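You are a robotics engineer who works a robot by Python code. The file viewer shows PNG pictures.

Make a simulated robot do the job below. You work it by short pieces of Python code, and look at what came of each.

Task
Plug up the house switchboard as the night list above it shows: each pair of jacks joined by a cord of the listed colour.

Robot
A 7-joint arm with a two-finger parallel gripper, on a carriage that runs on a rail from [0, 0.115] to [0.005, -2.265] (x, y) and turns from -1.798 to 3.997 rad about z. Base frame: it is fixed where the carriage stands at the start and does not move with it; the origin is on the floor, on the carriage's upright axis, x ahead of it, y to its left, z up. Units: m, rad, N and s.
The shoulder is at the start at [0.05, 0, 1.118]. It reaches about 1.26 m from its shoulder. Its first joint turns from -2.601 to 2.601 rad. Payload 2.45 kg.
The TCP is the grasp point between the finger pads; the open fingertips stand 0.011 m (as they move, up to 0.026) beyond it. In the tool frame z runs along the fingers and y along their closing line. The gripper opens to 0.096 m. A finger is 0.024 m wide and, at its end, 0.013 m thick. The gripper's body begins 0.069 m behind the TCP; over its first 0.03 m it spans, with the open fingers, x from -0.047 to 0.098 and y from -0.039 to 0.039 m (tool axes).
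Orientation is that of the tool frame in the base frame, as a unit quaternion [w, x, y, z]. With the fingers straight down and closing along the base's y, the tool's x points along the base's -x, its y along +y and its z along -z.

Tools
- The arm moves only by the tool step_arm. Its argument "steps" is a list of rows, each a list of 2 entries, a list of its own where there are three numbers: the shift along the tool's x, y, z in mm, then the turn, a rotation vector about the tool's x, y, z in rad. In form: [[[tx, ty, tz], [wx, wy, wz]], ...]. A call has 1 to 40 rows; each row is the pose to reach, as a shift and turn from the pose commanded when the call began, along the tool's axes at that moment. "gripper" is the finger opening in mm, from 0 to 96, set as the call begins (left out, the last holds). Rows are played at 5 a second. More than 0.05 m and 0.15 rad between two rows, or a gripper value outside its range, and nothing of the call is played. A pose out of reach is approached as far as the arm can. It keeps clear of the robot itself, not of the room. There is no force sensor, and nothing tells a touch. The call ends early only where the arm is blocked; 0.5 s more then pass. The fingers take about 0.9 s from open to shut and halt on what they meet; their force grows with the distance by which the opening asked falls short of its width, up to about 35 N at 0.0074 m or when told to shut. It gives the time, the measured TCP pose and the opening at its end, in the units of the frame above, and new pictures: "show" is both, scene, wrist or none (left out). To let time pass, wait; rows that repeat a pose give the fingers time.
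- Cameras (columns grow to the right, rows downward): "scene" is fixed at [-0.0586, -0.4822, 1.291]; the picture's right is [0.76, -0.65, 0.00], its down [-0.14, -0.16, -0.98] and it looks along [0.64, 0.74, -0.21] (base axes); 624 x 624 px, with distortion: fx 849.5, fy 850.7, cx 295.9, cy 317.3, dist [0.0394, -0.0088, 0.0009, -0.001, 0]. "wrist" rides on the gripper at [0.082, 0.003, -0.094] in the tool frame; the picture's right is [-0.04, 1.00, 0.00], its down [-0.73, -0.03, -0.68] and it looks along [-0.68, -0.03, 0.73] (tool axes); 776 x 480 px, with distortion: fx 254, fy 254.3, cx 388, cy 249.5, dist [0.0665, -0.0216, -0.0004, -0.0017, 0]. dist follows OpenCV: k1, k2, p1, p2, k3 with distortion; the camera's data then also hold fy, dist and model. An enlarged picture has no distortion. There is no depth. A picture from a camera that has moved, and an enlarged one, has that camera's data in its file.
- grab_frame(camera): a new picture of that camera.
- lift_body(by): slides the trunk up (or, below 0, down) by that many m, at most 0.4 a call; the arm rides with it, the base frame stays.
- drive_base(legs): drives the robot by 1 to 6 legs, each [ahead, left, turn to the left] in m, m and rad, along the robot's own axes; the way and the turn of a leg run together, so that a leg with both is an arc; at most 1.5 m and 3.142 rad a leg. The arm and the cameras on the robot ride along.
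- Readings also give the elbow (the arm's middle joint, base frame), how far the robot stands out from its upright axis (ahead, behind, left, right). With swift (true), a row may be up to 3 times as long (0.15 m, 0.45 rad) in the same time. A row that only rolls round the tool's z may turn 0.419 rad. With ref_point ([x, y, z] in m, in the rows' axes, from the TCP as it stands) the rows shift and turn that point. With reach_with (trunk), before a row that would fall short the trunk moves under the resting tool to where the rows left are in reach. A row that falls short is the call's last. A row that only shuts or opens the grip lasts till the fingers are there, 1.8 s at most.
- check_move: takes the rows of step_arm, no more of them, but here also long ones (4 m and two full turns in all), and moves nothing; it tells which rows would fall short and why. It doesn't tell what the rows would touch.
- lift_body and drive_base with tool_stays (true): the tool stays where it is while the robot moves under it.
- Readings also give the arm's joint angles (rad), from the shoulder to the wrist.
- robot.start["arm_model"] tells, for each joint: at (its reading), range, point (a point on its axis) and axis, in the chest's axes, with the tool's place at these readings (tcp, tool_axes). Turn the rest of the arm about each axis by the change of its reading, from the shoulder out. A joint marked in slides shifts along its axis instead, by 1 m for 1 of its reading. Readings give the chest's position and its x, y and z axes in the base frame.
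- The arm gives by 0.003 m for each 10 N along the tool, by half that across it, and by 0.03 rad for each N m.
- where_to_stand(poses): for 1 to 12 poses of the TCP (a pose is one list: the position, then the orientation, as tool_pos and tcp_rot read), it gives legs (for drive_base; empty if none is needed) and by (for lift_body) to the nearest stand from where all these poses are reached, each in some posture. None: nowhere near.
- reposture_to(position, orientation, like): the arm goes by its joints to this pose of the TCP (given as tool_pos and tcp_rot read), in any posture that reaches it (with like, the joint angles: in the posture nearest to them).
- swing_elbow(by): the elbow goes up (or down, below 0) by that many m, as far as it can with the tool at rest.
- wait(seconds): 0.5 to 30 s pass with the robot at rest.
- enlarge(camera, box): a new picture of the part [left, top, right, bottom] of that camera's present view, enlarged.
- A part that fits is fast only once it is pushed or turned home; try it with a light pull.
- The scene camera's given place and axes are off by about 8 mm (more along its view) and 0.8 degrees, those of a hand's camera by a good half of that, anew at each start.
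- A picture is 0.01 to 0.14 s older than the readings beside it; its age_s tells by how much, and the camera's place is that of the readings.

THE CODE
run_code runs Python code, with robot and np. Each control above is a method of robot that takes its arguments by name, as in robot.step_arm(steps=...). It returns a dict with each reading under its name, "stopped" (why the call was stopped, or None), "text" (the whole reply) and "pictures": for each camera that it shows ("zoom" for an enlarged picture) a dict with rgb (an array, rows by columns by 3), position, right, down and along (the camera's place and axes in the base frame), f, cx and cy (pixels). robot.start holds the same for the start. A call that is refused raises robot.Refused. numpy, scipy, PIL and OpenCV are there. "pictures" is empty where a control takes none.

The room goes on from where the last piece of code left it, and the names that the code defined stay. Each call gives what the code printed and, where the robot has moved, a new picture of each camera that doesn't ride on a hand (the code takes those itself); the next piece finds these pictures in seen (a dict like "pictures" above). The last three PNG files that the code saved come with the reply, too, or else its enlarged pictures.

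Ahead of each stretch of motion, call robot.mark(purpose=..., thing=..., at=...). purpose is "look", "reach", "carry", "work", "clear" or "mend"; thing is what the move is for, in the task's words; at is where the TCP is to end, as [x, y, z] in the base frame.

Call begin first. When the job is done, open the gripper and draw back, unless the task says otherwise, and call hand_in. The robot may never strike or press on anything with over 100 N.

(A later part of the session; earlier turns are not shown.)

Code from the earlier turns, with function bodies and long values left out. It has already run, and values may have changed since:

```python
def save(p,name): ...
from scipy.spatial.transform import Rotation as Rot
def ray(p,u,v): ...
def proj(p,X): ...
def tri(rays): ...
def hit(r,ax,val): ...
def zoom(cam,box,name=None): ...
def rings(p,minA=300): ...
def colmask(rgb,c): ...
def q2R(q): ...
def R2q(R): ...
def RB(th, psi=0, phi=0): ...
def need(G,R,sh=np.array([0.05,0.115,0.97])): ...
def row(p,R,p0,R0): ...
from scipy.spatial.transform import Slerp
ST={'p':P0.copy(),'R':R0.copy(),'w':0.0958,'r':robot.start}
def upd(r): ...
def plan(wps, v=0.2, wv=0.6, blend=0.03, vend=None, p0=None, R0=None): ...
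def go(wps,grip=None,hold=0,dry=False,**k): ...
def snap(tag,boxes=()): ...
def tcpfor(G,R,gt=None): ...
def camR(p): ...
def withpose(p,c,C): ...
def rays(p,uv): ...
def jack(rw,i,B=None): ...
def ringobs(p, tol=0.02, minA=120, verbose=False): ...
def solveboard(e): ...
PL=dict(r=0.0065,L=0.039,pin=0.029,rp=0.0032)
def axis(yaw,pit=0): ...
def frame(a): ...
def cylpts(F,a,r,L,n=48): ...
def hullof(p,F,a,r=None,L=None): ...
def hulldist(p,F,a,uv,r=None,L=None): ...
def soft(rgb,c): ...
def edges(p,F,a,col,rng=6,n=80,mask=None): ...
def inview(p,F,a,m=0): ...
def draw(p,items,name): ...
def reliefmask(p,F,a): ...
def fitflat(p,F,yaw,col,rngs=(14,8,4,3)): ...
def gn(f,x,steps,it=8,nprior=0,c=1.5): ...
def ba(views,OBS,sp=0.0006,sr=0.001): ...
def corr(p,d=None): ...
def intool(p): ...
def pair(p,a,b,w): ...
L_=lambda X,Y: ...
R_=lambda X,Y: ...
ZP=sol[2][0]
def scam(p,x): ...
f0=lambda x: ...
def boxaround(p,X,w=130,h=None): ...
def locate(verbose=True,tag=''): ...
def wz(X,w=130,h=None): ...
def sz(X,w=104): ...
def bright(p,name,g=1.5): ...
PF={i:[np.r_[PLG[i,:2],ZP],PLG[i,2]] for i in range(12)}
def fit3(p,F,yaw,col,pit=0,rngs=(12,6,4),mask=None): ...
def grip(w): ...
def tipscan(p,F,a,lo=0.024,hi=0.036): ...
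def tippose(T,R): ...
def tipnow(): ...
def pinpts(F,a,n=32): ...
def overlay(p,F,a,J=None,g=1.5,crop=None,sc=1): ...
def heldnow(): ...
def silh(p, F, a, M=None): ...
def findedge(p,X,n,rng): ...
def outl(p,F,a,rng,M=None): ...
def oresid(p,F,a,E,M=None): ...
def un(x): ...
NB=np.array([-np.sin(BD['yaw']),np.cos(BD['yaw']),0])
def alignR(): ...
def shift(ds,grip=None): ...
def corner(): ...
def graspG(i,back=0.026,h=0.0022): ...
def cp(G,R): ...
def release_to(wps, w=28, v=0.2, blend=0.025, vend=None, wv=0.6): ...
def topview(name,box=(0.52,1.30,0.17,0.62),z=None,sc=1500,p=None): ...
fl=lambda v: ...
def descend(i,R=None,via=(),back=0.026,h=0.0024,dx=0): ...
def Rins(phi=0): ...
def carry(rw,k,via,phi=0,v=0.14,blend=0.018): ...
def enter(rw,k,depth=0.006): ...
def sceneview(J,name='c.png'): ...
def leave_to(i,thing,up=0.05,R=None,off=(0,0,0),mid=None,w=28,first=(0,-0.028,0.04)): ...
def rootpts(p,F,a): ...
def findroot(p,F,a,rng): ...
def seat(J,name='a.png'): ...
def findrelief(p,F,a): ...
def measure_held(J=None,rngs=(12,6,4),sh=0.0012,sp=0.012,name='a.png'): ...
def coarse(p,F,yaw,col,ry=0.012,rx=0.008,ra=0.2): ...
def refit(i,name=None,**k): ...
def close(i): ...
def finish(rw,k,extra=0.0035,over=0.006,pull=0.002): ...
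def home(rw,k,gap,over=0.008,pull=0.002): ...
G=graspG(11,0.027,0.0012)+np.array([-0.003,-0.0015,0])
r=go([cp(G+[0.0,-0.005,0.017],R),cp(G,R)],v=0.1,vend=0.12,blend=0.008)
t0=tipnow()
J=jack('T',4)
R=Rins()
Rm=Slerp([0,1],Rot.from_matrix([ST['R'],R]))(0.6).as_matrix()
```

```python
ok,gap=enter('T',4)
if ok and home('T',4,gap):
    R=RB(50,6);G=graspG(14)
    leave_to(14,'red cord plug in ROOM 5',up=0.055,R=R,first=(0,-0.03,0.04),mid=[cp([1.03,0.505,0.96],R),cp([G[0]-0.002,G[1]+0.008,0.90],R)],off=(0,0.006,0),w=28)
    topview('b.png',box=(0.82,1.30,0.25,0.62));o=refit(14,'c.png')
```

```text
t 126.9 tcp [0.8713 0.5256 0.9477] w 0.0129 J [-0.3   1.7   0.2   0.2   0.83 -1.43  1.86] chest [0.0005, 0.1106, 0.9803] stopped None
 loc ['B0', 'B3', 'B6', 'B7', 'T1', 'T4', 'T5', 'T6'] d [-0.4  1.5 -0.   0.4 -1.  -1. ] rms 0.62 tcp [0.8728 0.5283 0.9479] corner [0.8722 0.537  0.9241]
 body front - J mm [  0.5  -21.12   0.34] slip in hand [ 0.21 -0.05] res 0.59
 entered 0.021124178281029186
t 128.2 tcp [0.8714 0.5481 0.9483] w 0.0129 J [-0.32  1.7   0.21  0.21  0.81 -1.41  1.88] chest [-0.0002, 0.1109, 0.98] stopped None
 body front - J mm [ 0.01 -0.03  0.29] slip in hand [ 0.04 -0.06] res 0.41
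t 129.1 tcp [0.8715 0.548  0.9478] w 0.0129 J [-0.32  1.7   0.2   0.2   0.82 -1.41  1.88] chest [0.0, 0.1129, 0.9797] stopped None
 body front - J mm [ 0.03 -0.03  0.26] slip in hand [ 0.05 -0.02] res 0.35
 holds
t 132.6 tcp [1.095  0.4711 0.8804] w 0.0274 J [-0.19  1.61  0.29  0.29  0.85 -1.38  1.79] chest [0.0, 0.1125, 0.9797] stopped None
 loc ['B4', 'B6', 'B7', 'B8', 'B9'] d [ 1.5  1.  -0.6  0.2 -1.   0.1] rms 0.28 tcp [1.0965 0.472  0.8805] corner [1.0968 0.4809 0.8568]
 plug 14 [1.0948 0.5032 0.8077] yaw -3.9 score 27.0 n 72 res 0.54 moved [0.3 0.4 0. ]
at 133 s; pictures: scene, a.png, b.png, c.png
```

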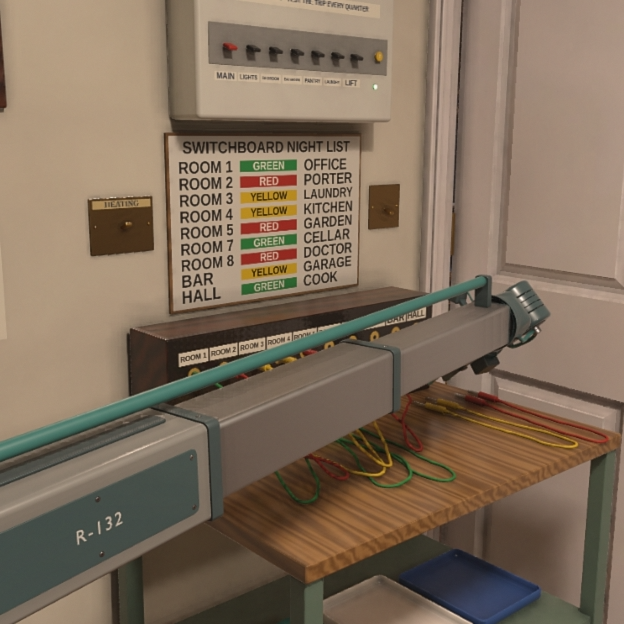

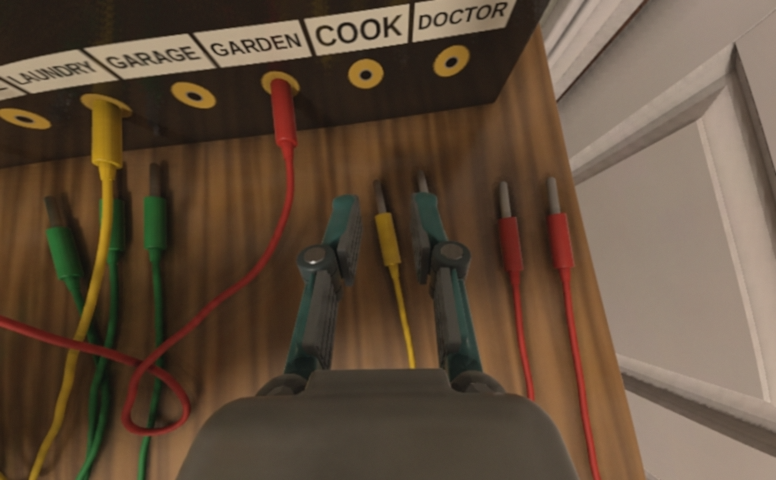

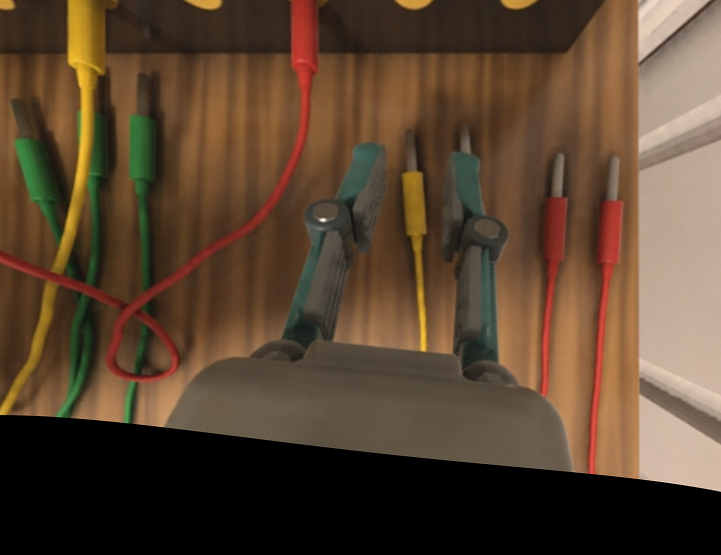

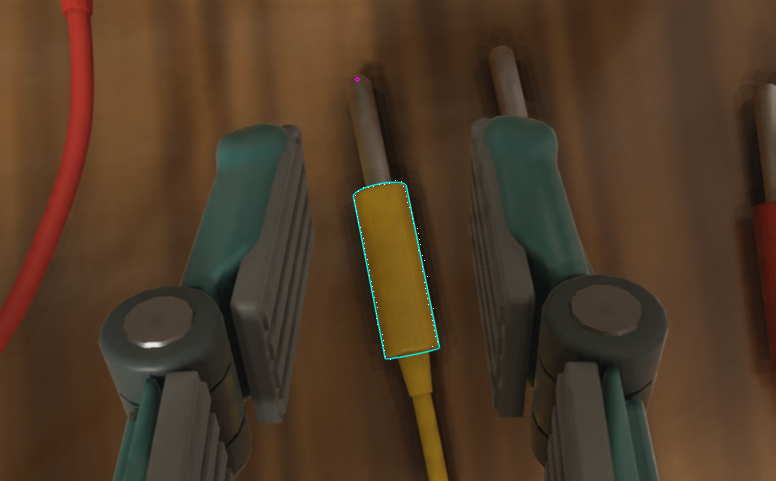

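```python
descend(14,R=RB(50,6),h=0.0012,via=[(0,0,0.016)],dx=-0.0015);close(14);bright(wz(corner(),300),'c.png',1.2)
assert 0.012<ST['w']<0.0135
t0=tipnow();J=jack('B',6);R=Rins()
carry('B',6,[tippose(t0+[-0.012,0.004,0.072],ST['R']),tippose([J[0]+0.006,0.548,0.88],R),tippose(J-NB*0.026,R)],blend=0.016,v=0.15)
topview('b.png',box=(0.72,1.30,0.25,0.62))
```

```text
t 133.9 tcp [1.0909 0.4676 0.8257] w 0.0274 J [-0.18  1.56  0.29  0.29  0.86 -1.34  1.75] chest [0.0, 0.1125, 0.9797] stopped None
  err mm [-3.8203 -0.8007 -0.4388] rot [0.0021 0.0015 0.0008] rows 5
 loc ['B6'] d [ 1.6  0.6 -0.9 -0.1 -0.6 -0.7] rms 0.19 tcp [1.0943 0.468  0.8275] corner [1.0946 0.4769 0.8038]
 corner-want [-0.4 -0.3  1.4]
t 134.9 tcp [1.091  0.4676 0.8255] w 0.0128 J [-0.18  1.56  0.29  0.29  0.86 -1.34  1.75] chest [0.0, 0.1125, 0.9797] stopped None
 F in hand [ 8.1 -0.6 39.6] [0.6411 0.     0.7674]
t 137.4 tcp [0.9838 0.5113 0.8684] w 0.0128 J [-0.24  1.6   0.25  0.25  0.85 -1.4   1.75] chest [0.0, 0.1125, 0.9797] stopped None
  err mm [-0.9631  0.02   -1.1835] rot [-0.0019 -0.0012  0.0013] rows 10
 loc ['B3', 'B4', 'B6', 'B7', 'B8', 'B9'] d [ 1.3  0.7 -1.   0.  -0.9 -0.2] rms 0.47 tcp [0.9851 0.511  0.8687] corner [0.9846 0.5198 0.845 ]
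 held d [ -0.1   0.1  -0.3 -18.1   2.2] {'tip': (5, 0.1), 'pin': (12, 0.2), 'front': (7, 0.2), 'side': (6, 0.2)} relief 3 root 0.35 -0.0 F [ 7.9 -1.1 39.8] a [ 0.6427 -0.0181  0.7659]
 tip-J mm [ -0.63 -10.29  -1.3 ] axis [-0.0194  0.9998 -0.0008]
at 137 s; pictures: scene, c.png, a.png, b.png
```

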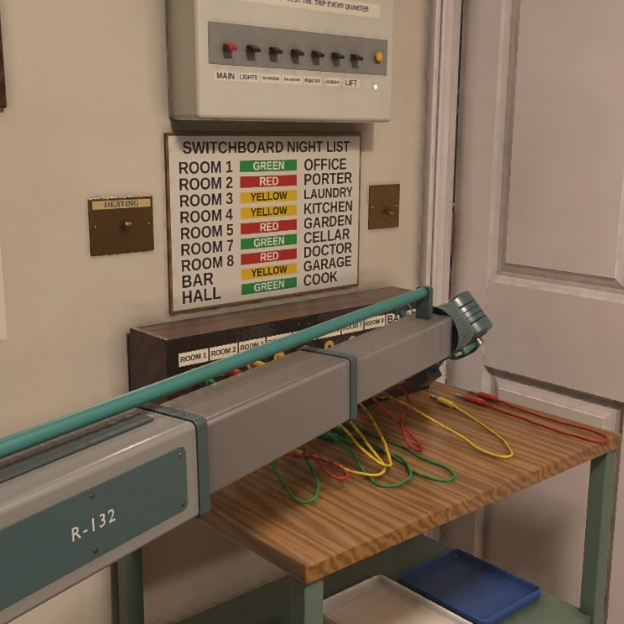

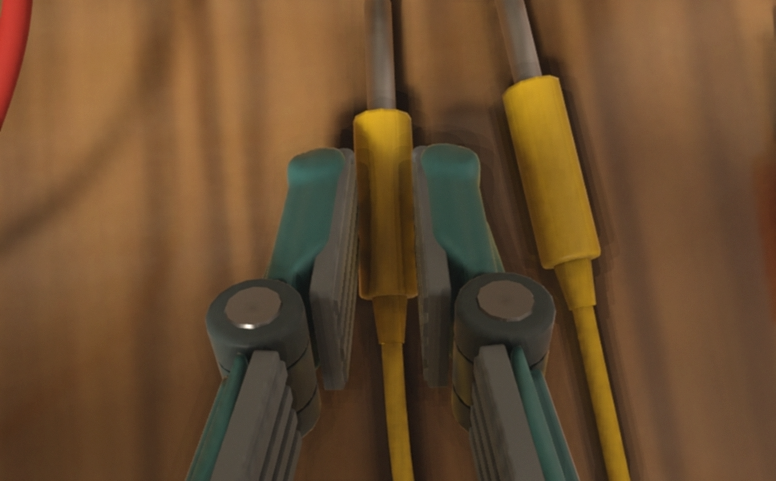

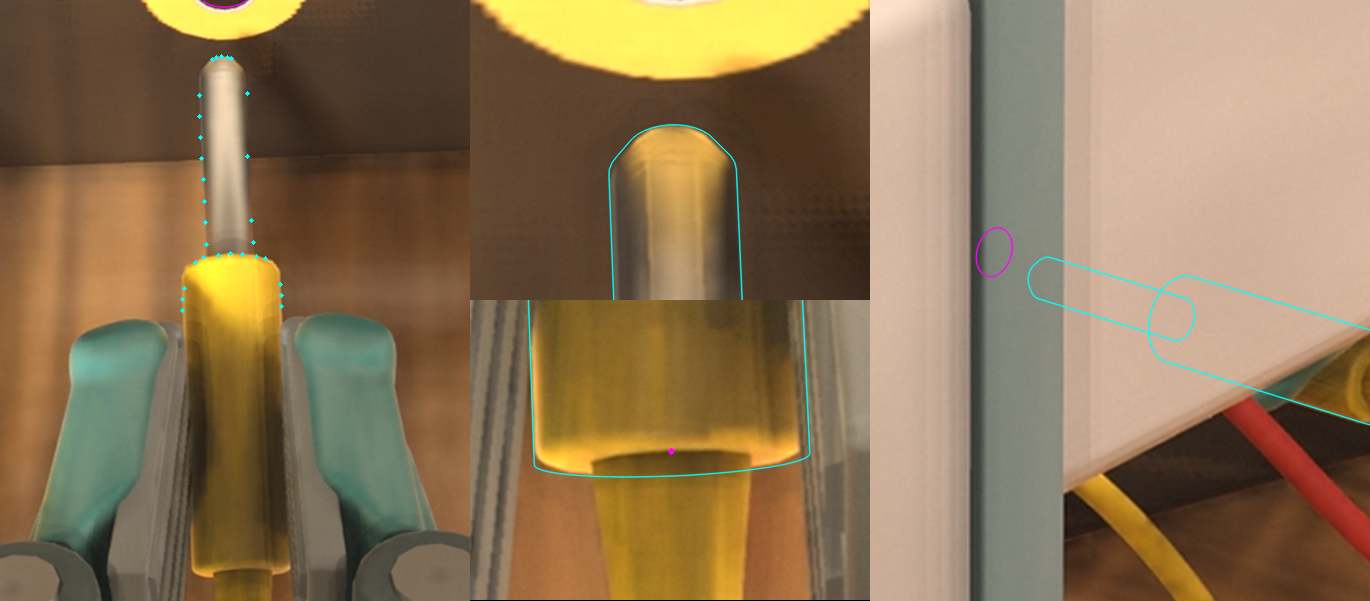

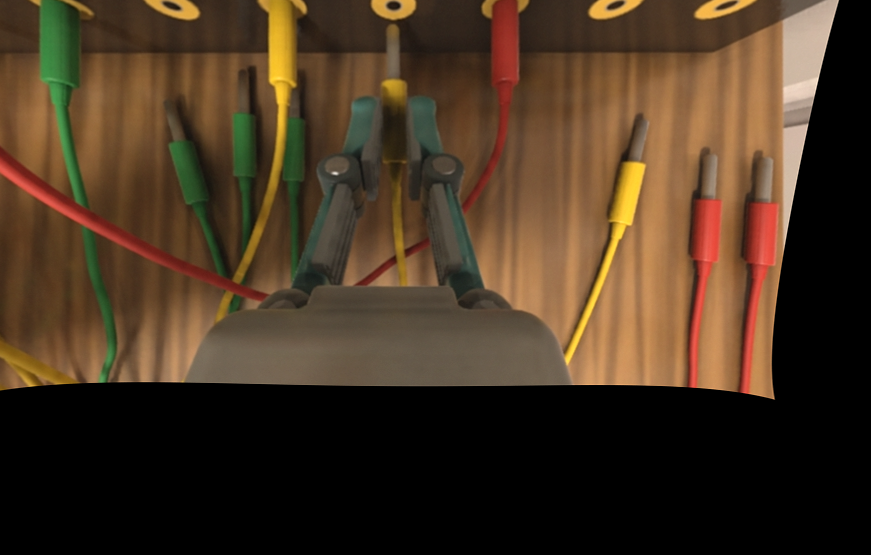

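```python
ok,gap=enter('B',6)
if ok: ok=home('B',6,gap)
topview('c.png',box=(0.72,1.30,0.25,0.62));save(ST['full'],'a.png')
```

```text
t 138.5 tcp [0.9828 0.5278 0.871 ] w 0.0128 J [-0.26  1.6   0.25  0.25  0.85 -1.38  1.78] chest [0.0, 0.1126, 0.9797] stopped None
 loc ['B3', 'B4', 'B5', 'B6', 'B7', 'B8', 'B9', 'T5'] d [ 1.8  1.8  0.3  0.5 -1.2  0.1] rms 0.43 tcp [0.9845 0.5283 0.8703] corner [0.9841 0.5371 0.8466]
 body front - J mm [  0.06 -22.12   0.34] slip in hand [ 0.17 -0.01] res 0.98
 entered 0.022124472126402773
t 139.8 tcp [0.983  0.5497 0.8712] w 0.0128 J [-0.29  1.6   0.26  0.26  0.83 -1.37  1.8 ] chest [0.0005, 0.1117, 0.9821] stopped None
 body front - J mm [ 0.04 -0.03  0.58] slip in hand [-0.05 -0.04] res 0.21
t 140.6 tcp [0.9821 0.5496 0.8704] w 0.0128 J [-0.28  1.6   0.26  0.26  0.84 -1.36  1.79] chest [-0.0007, 0.1119, 0.9807] stopped None
 body front - J mm [-0.01  0.1   0.39] slip in hand [-0.02  0.  ] res 0.18
 holds
at 141 s; pictures: scene, b.png, c.png, a.png
```

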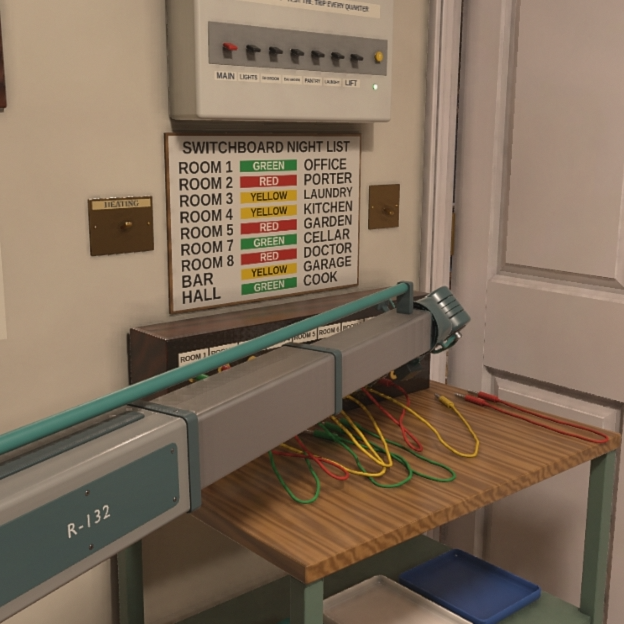

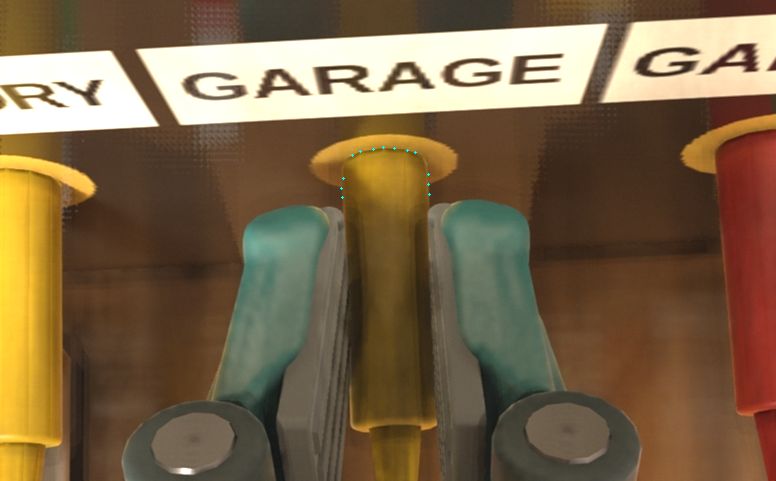

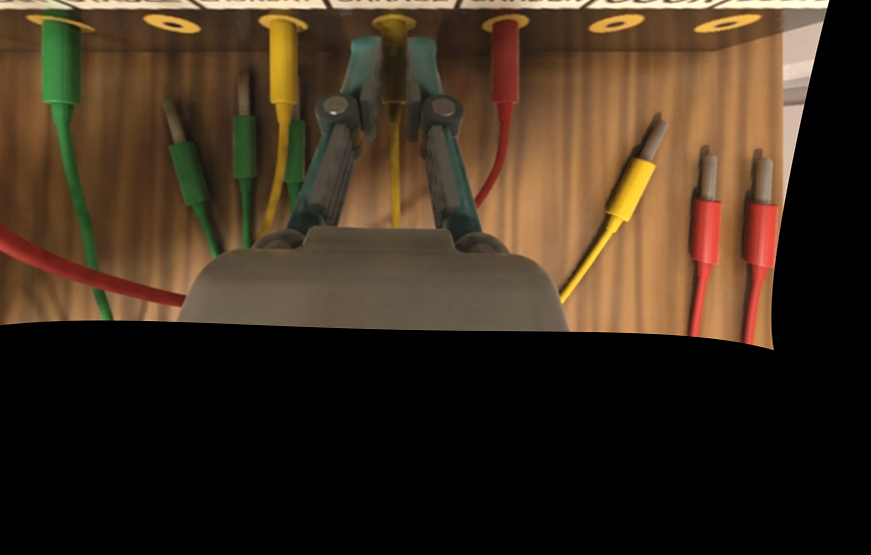

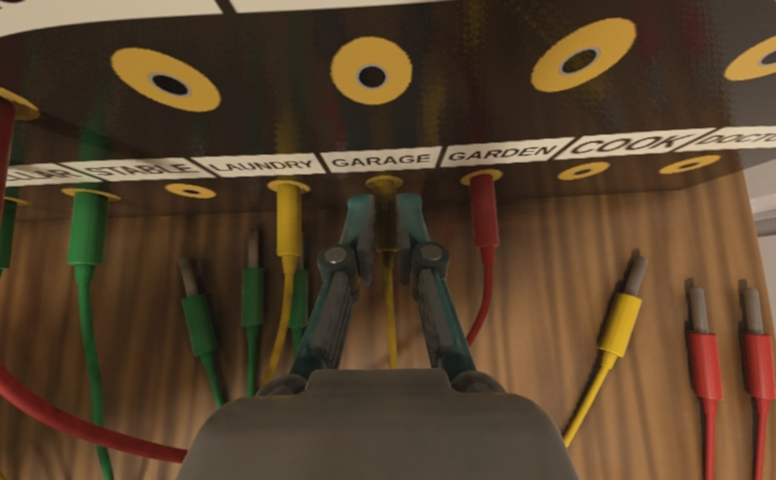

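```python
R=RB(50,-8);c=corner();G=graspG(9,0.029)
robot.mark(purpose='clear',thing='yellow cord plug in GARAGE',at=fl(cp([0.957,0.510,0.862],R)[0]))
release_to([cp(c+[0,-0.032,0.026],ST['R']),cp([0.959,0.512,0.873],R),cp([0.957,0.510,0.860],R)],w=23,blend=0.012)
locate();save(ST['full'],'a.png');topview('b.png',box=(0.72,1.30,0.25,0.62))
p=wz(PF[9][0],240);draw(p,[(PF[i][0],axis(PF[i][1]),None) for i in (8,9)],'c.png')
```

```text
t 143.0 tcp [0.9551 0.4982 0.8844] w 0.0225 J [-0.23  1.61  0.25  0.25  0.87 -1.53  1.67] chest [-0.0009, 0.1115, 0.9807] stopped None
 loc ['B2', 'B3', 'B4', 'B7', 'B8', 'B9'] d [ 0.   0.6 -1.1 -0.1 -1.6 -0.8] rms 0.52 tcp [0.9582 0.4997 0.8838] corner [0.9563 0.5085 0.8601]
at 143 s; pictures: scene, a.png, b.png, c.png
```

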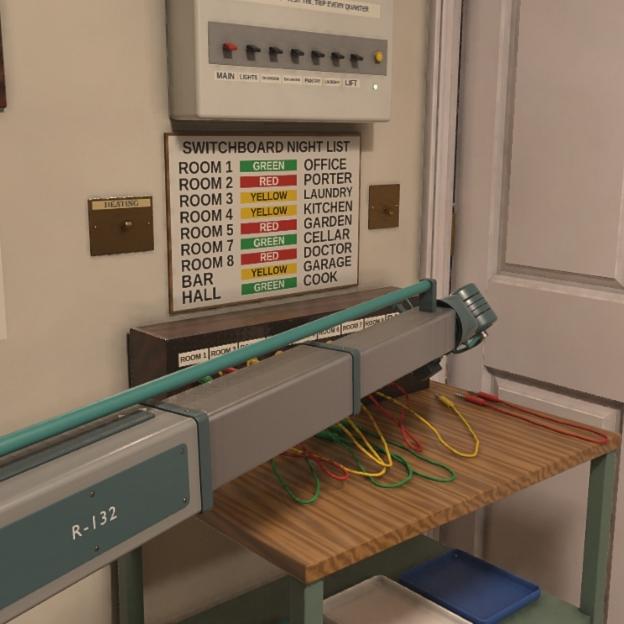

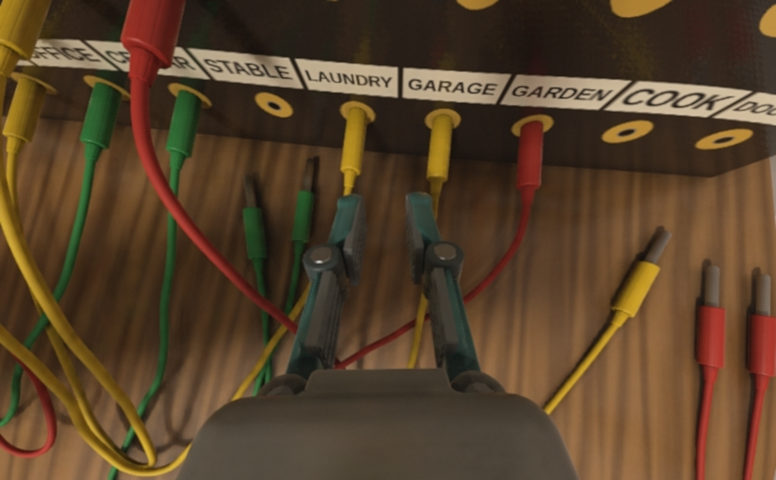

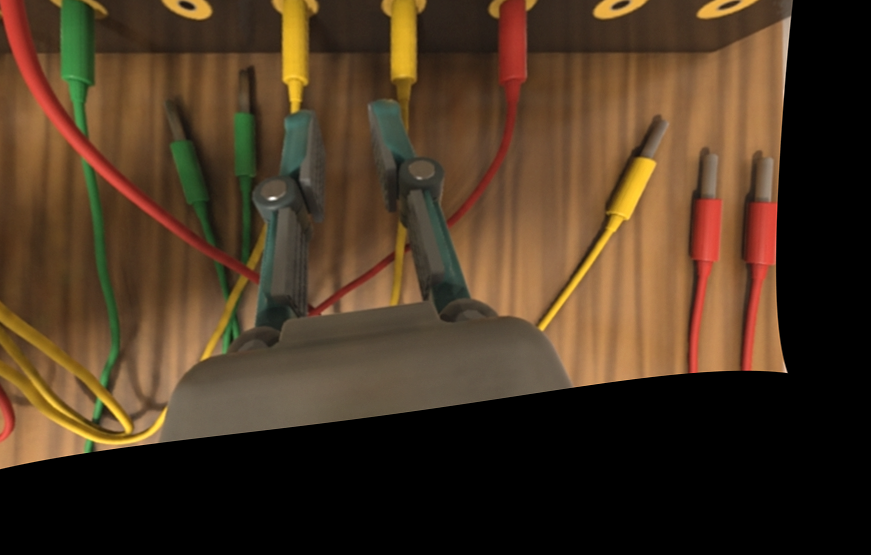

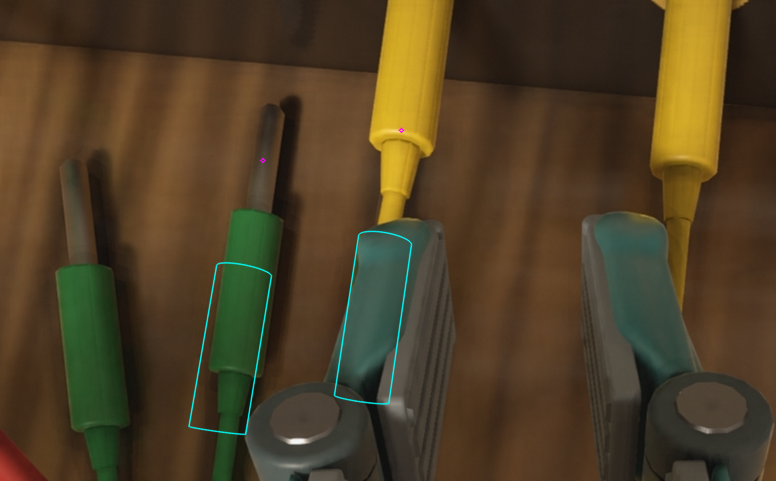

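```python
PF[9]=[np.array([0.9165,0.540,ZP]),0.0]
descend(9,R=RB(50,-8),back=0.028,h=0.0012,via=[(0.039,-0.002,0.030),(0.022,-0.001,0.0165),(0.0,0,0.015)]);save(ST['full'],'a.png');bright(wz(corner(),300),'c.png',1.2)
```

```text
t 144.6 tcp [0.9167 0.5022 0.8308] w 0.0247 J [-0.25  1.56  0.23  0.23  0.88 -1.48  1.62] chest [0.0012, 0.1126, 0.9813] stopped None
  err mm [-1.6214 -1.1512  4.6612] rot [ 0.0091 -0.0017  0.006 ] rows 6
 loc ['B3', 'B4'] d [-0.3  1.  -0.3  0.2 -0.6  0.2] rms 0.53 tcp [0.9178 0.5038 0.8318] corner [0.916  0.5127 0.8081]
 corner-want [-0.5  0.7  5.7]
at 145 s; pictures: scene, a.png, c.png
```

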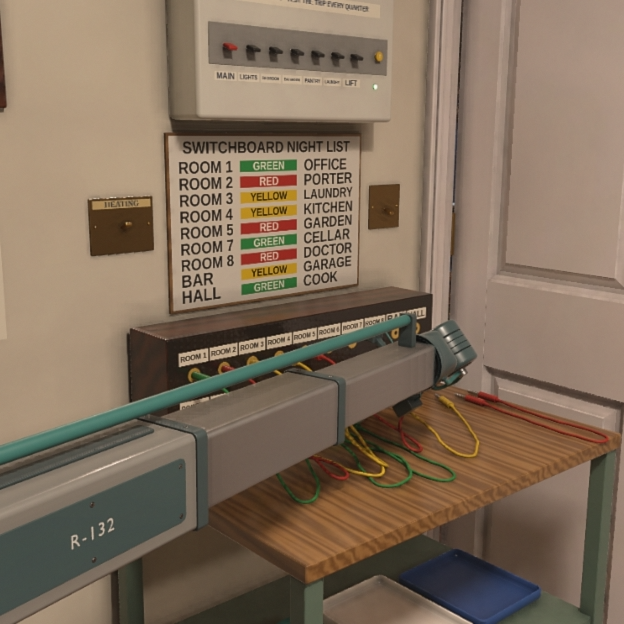

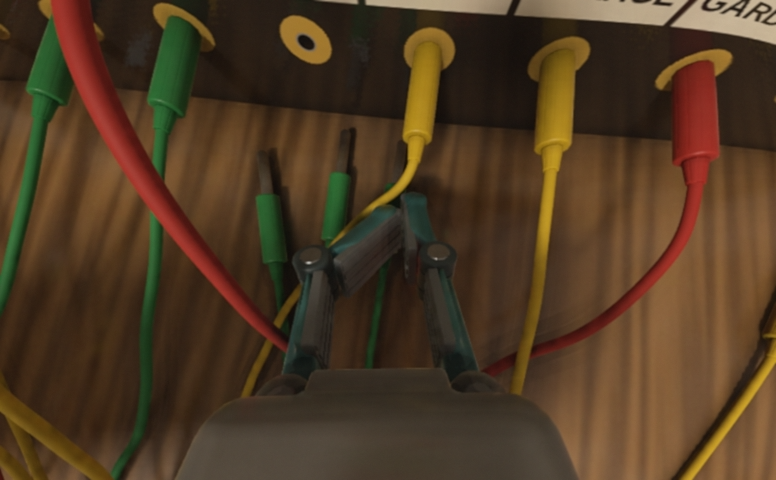

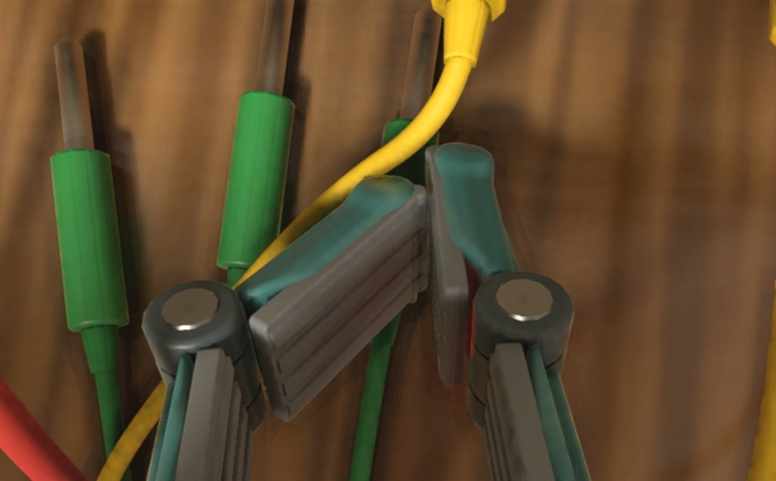

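```python
robot.mark(purpose='mend',thing='green cord plug',at=fl(ST['p']+[0,0,0.013]))
shift([[0,0,0.008],[0,0,0.016],[0,0,0.0185],[0,0,0.0185]]);locate();save(ST['full'],'a.png');bright(wz(corner(),300),'c.png',1.2)
```

```text
t 145.6 tcp [0.917  0.5011 0.8451] w 0.0231 J [-0.25  1.57  0.23  0.23  0.87 -1.49  1.64] chest [-0.0, 0.1114, 0.9806] stopped None
 loc ['B3', 'B4'] d [-0.3  1.4  0.1  0.4 -0.3 -0. ] rms 0.4 tcp [0.9194 0.5031 0.8452] corner [0.9176 0.5118 0.8215]
at 146 s; pictures: scene, a.png, c.png
```

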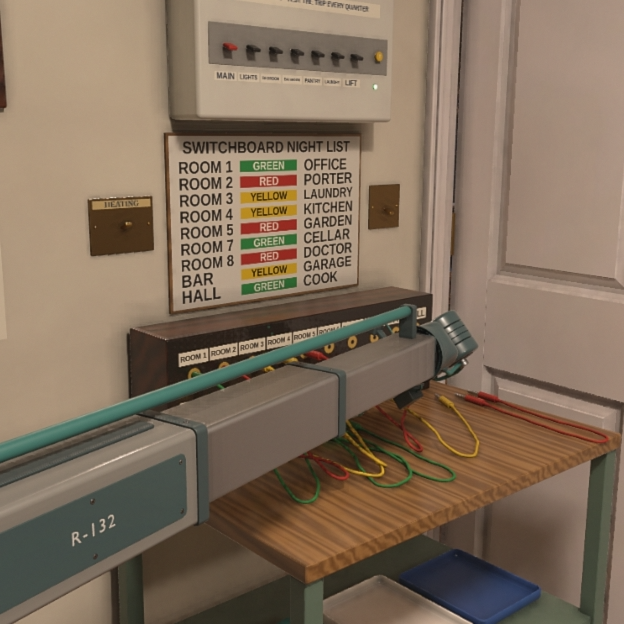

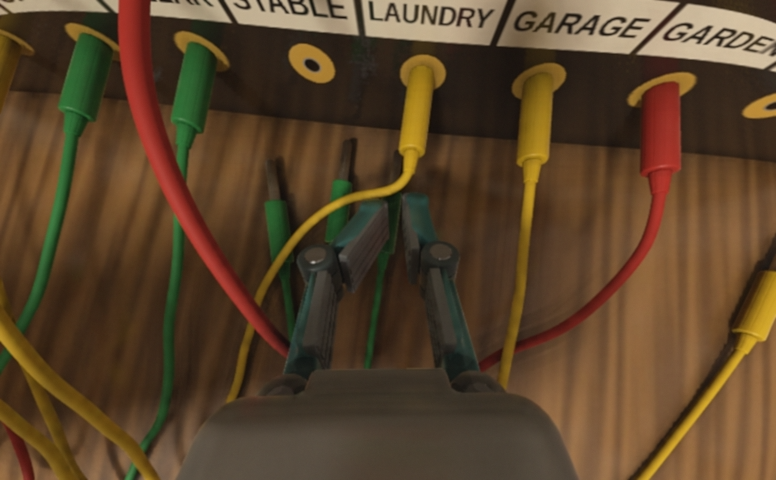

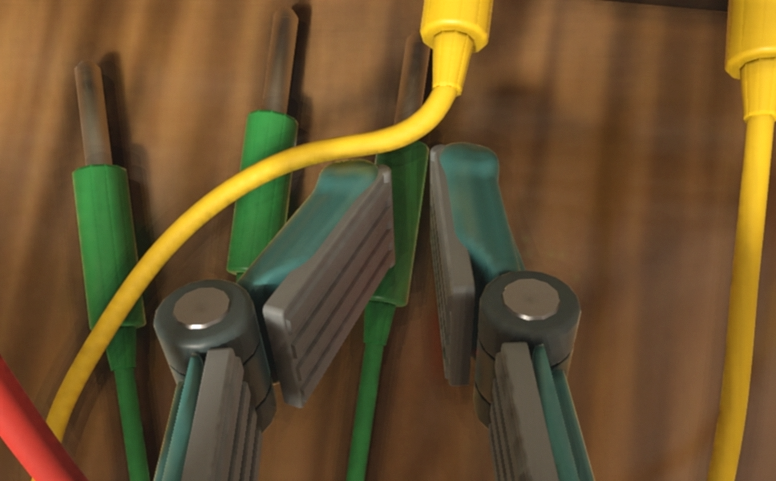

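```python
R=ST['R'].copy();c=corner()
robot.mark(purpose='mend',thing='green cord plug',at=fl(cp([0.9185,0.485,0.812],R)[0]))
go([cp([0.9185,0.485,c[2]-0.002],R),cp([0.9185,0.485,0.8135],R)],v=0.05,blend=0.004,hold=1)
locate();save(ST['full'],'a.png');bright(wz(corner()+[0,0.01,0],300),'c.png',1.2)
```

```text
t 146.9 tcp [0.918  0.4753 0.8373] w 0.0225 J [-0.22  1.57  0.23  0.23  0.87 -1.51  1.62] chest [-0.0001, 0.1115, 0.9806] stopped None
  err mm [-2.302  -0.9982  0.101 ] rot [-0.0011  0.0021  0.0013] rows 5
 loc ['B7', 'B8'] d [-1.4  1.7 -0.5  0.3  0.7  1. ] rms 0.46 tcp [0.9186 0.477  0.838 ] corner [0.9168 0.4857 0.8143]
at 147 s; pictures: scene, a.png, c.png
```

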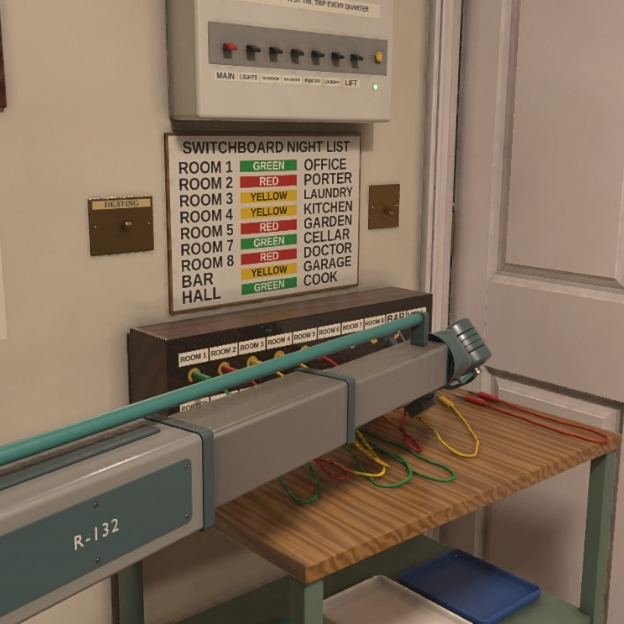

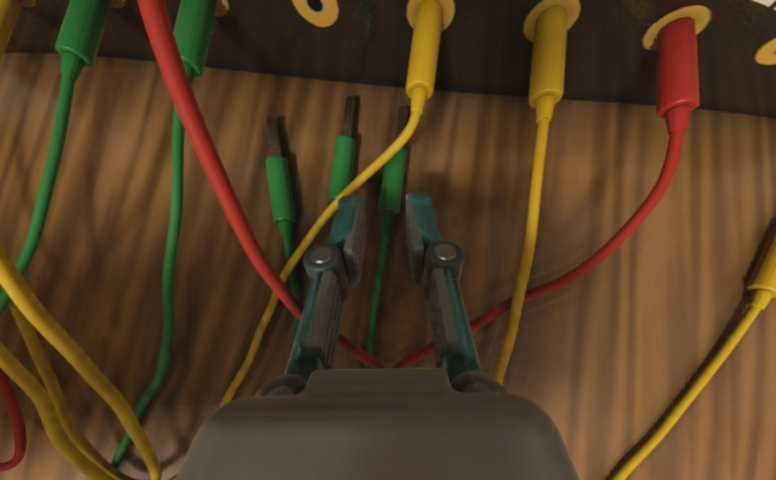

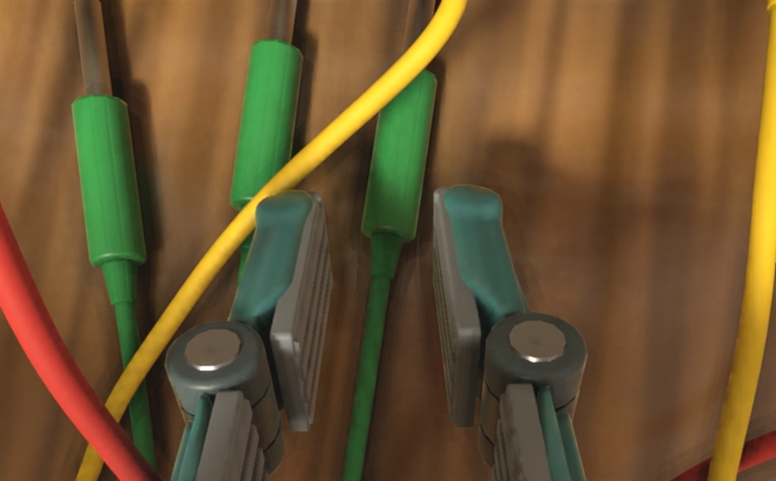

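```python
p=wz(corner()+[0,0.01,0],300);rr=hit(ray(p,387.5,239),2,ZP);print(rr)
o=refit(9,'b.png',ry=0.004,rx=0.004,ra=0.08)
R=RB(50,-4);G=graspG(9,0.029,0.0018);c=corner()
robot.mark(purpose='reach',thing='green cord plug',at=fl(cp(G,R)[0]))
go([cp([G[0]+0.0005,c[1]+0.002,G[2]+0.002],R),cp(G,R)],v=0.04,blend=0.004,hold=1)
locate();print((corner()-G)*1000);save(ST['full'],'a.png');bright(wz(corner(),300),'c.png',1.2)
```

```text
[0.9162 0.4976 0.8077]
 plug 9 [0.9166 0.5386 0.8077] yaw 0.7 score 26.0 n 59 res 0.49 moved [ 0.1 -1.4  0. ]
t 148.4 tcp [0.916  0.4986 0.8261] w 0.0228 J [-0.25  1.56  0.22  0.22  0.86 -1.42  1.67] chest [-0.0003, 0.1113, 0.9806] stopped None
  err mm [-1.436  -2.2258 -0.6388] rot [-0.0023  0.0006  0.0023] rows 6
 loc ['B3', 'B4'] d [ 0.4 -0.2 -1.  -0.3 -0.6  0.2] rms 0.41 tcp [0.9181 0.4995 0.8259] corner [0.917  0.5083 0.8021]
[ 0.7358 -1.3239 -0.8915]
at 148 s; pictures: scene, b.png, a.png, c.png
```

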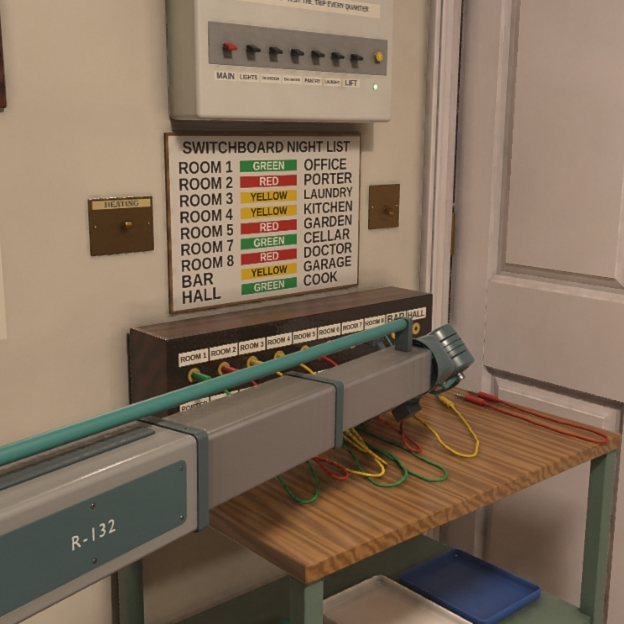

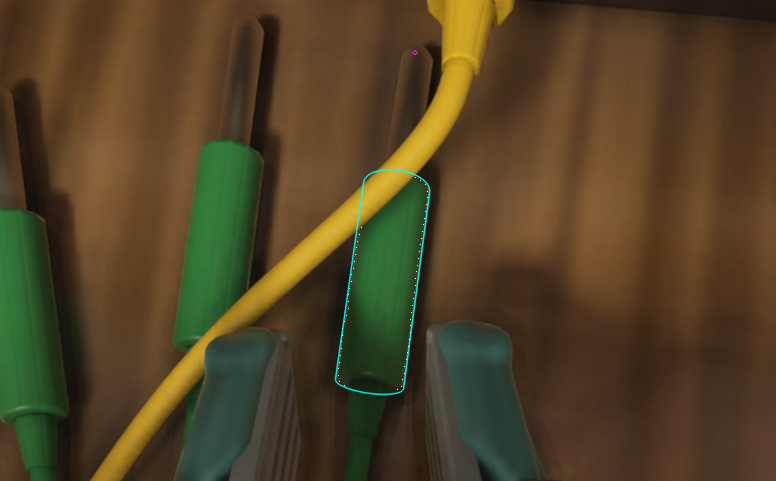

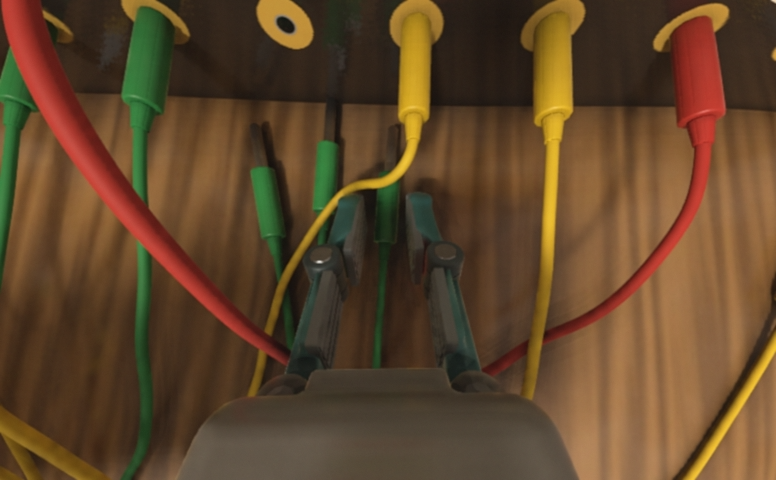

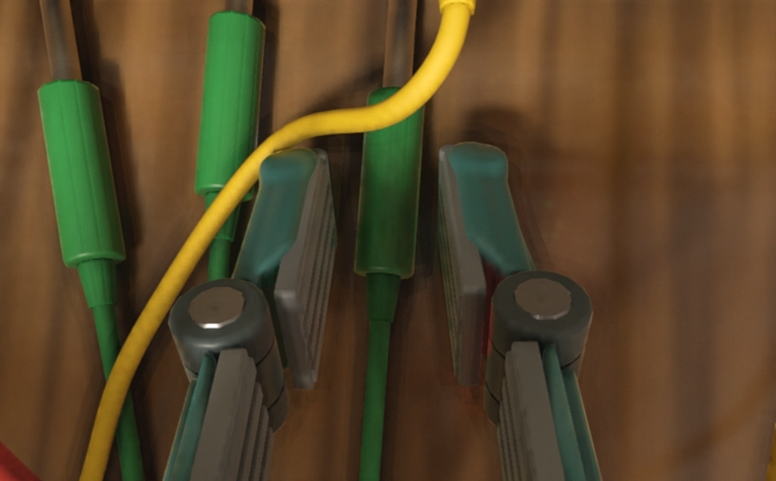

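```python
close(9);bright(wz(corner(),300),'c.png',1.2)
assert 0.012<ST['w']<0.0135
t0=tipnow();J=jack('B',8);R=Rins(17);R0_=Rins(0)
print(robot.check_move(steps=[row(*tippose(J+NB*(PL['pin']+0.012),R),ST['p'],ST['R'])])['text'])
carry('B',8,[tippose([0.928,0.548,0.8135],ST['R']),tippose([0.955,0.542,0.822],R0_),tippose([0.958,0.545,0.89],R0_),tippose([1.088,0.55,0.888],R),tippose(J-NB*0.026,R)],phi=17,blend=0.010,v=0.12)
topview('b.png',box=(0.72,1.30,0.25,0.62))
```

```text
t 149.1 tcp [0.9175 0.4985 0.8258] w 0.0129 J [-0.25  1.55  0.22  0.22  0.86 -1.42  1.67] chest [-0.0003, 0.1114, 0.9806] stopped None
 F in hand [10.6 -0.6 40.8] [0.6445 0.     0.7646]
every row is in reach
t 152.6 tcp [1.0892 0.5058 0.8672] w 0.0129 J [-0.22  1.59  0.28  0.28  0.84 -1.22  1.51] chest [-0.0001, 0.1115, 0.9806] stopped None
  err mm [-2.4712 -3.1313 -0.7808] rot [-0.0018 -0.0013 -0.007 ] rows 15
 loc ['B7', 'B8', 'B9'] d [ 1.4  0.7 -0.5  0.1 -0.3 -0.2] rms 0.33 tcp [1.0917 0.5067 0.8677] corner [1.0981 0.5154 0.8449]
 held d [-0.   0.5 -0.2 13.   1.3] {'tip': (5, 0.2), 'pin': (15, 0.1), 'front': (7, 0.3), 'side': (6, 0.1)} relief 3 root 0.37 -0.0 F [10.8 -0.3 41.3] a [0.6454 0.013  0.7637]
 tip-J mm [  1.18 -11.76  -0.11] axis [0.0169 0.9998 0.006 ]
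at 153 s; pictures: scene, c.png, a.png, b.png
```

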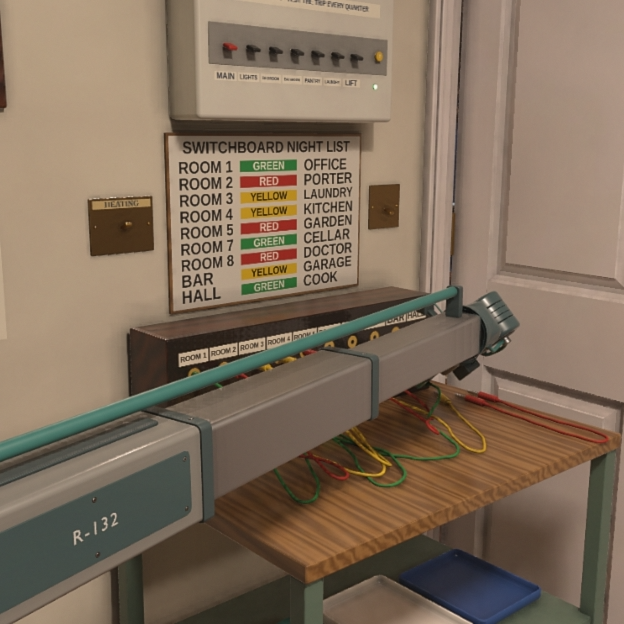

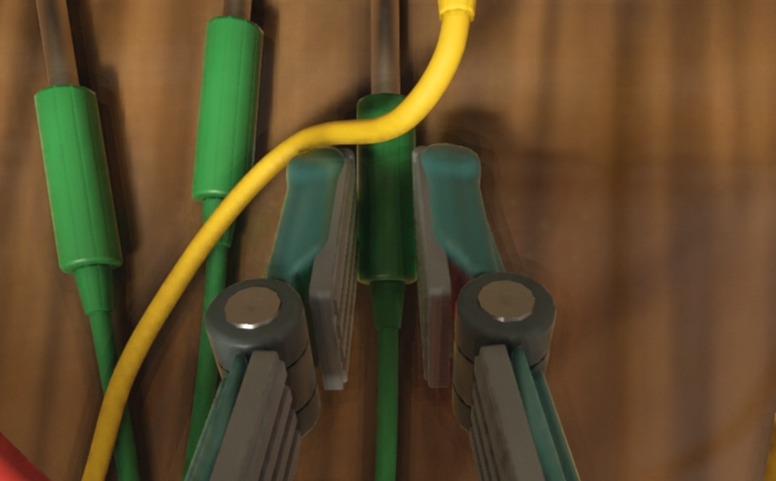

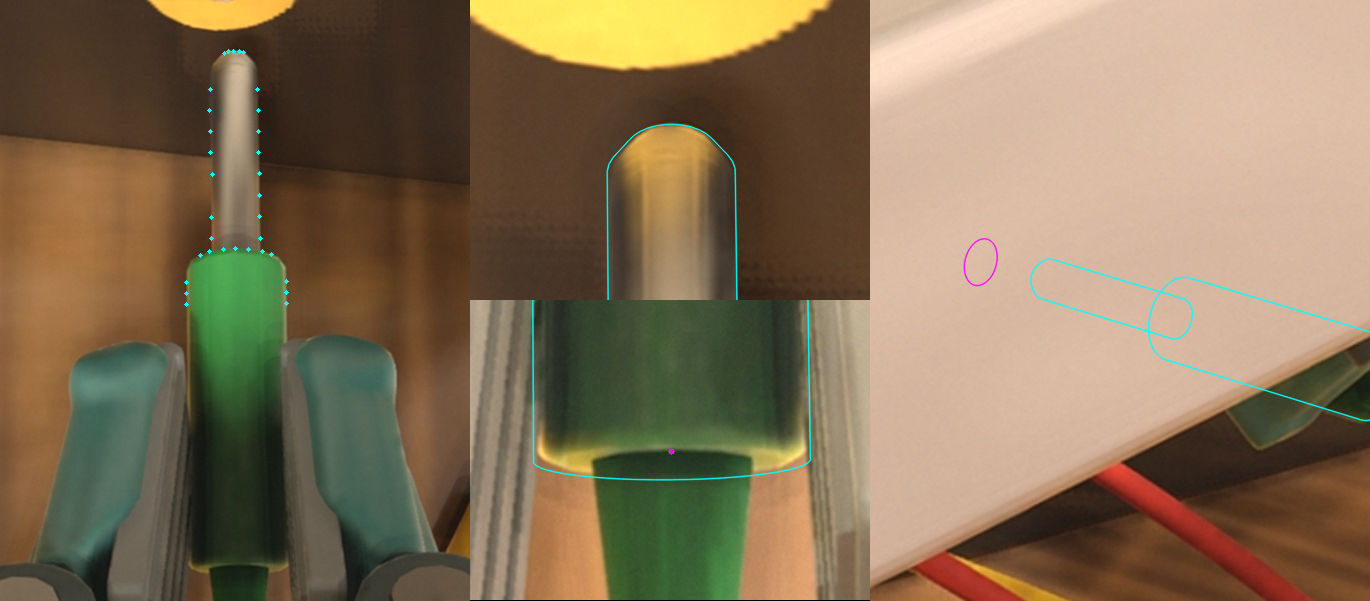

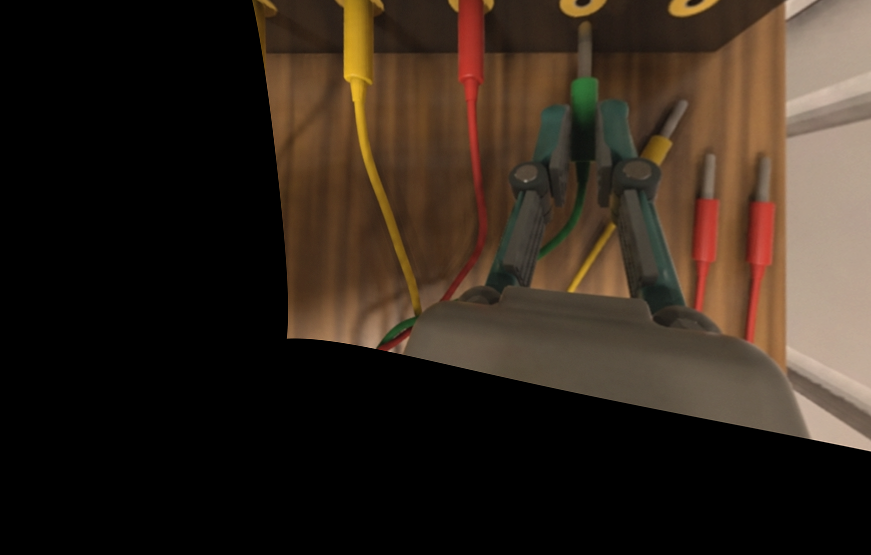

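```python
zoom('scene',[330,370,510,510],'a.png');save(ST['full'],'b.png')
```

```text
at 153 s; pictures: a.png, b.png
```

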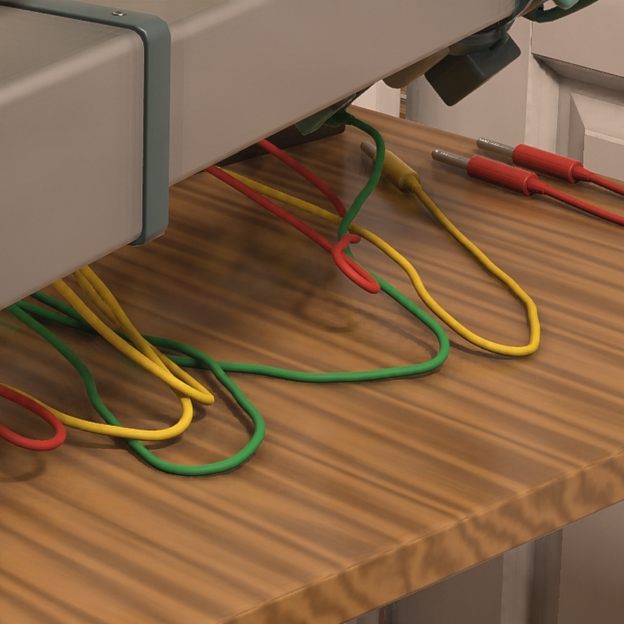

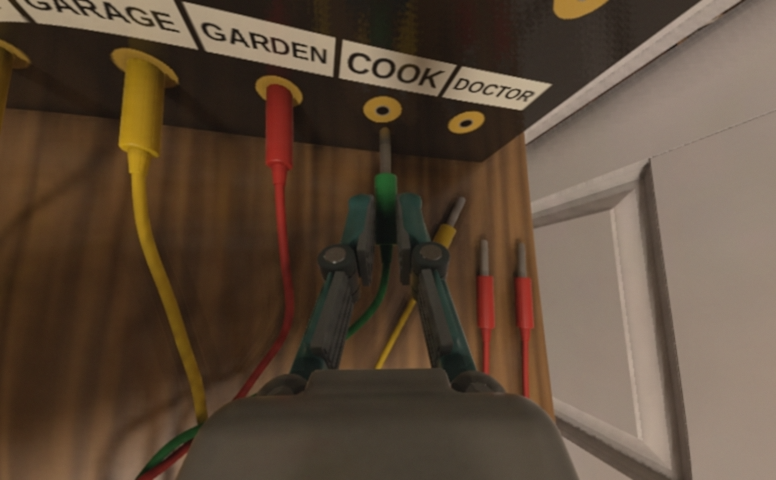

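```python
ok,gap=enter('B',8)
if ok: ok=home('B',8,gap)
topview('c.png',box=(0.72,1.30,0.25,0.62));zoom('scene',[300,360,520,520],'a.png')
```

```text
t 154.3 tcp [1.089  0.5226 0.8684] w 0.0129 J [-0.24  1.59  0.29  0.29  0.84 -1.22  1.52] chest [-0.0001, 0.1115, 0.9806] stopped None
 loc ['B7', 'B8', 'B9', 'T9'] d [ 1.3  0.7 -0.1  0.  -0.3 -0.1] rms 0.32 tcp [1.0917 0.524  0.869 ] corner [1.0979 0.5327 0.8461]
 body front - J mm [ -0.02 -23.53   0.71] slip in hand [0.01 0.07] res 0.25
 entered 0.02353307150914097
t 155.7 tcp [1.0903 0.5465 0.8703] w 0.0129 J [-0.27  1.59  0.29  0.29  0.82 -1.2   1.53] chest [0.0003, 0.1106, 0.9811] stopped None
 body front - J mm [ 0.05 -0.25  0.82] slip in hand [-0.2  -0.08] res 0.49
t 156.4 tcp [1.0904 0.5464 0.8699] w 0.0129 J [-0.26  1.59  0.29  0.29  0.83 -1.2   1.53] chest [0.0001, 0.1125, 0.9811] stopped None
 body front - J mm [ 0.12 -0.15  0.69] slip in hand [-0.2  -0.06] res 0.37
 holds
at 157 s; pictures: scene, b.png, c.png, a.png
```

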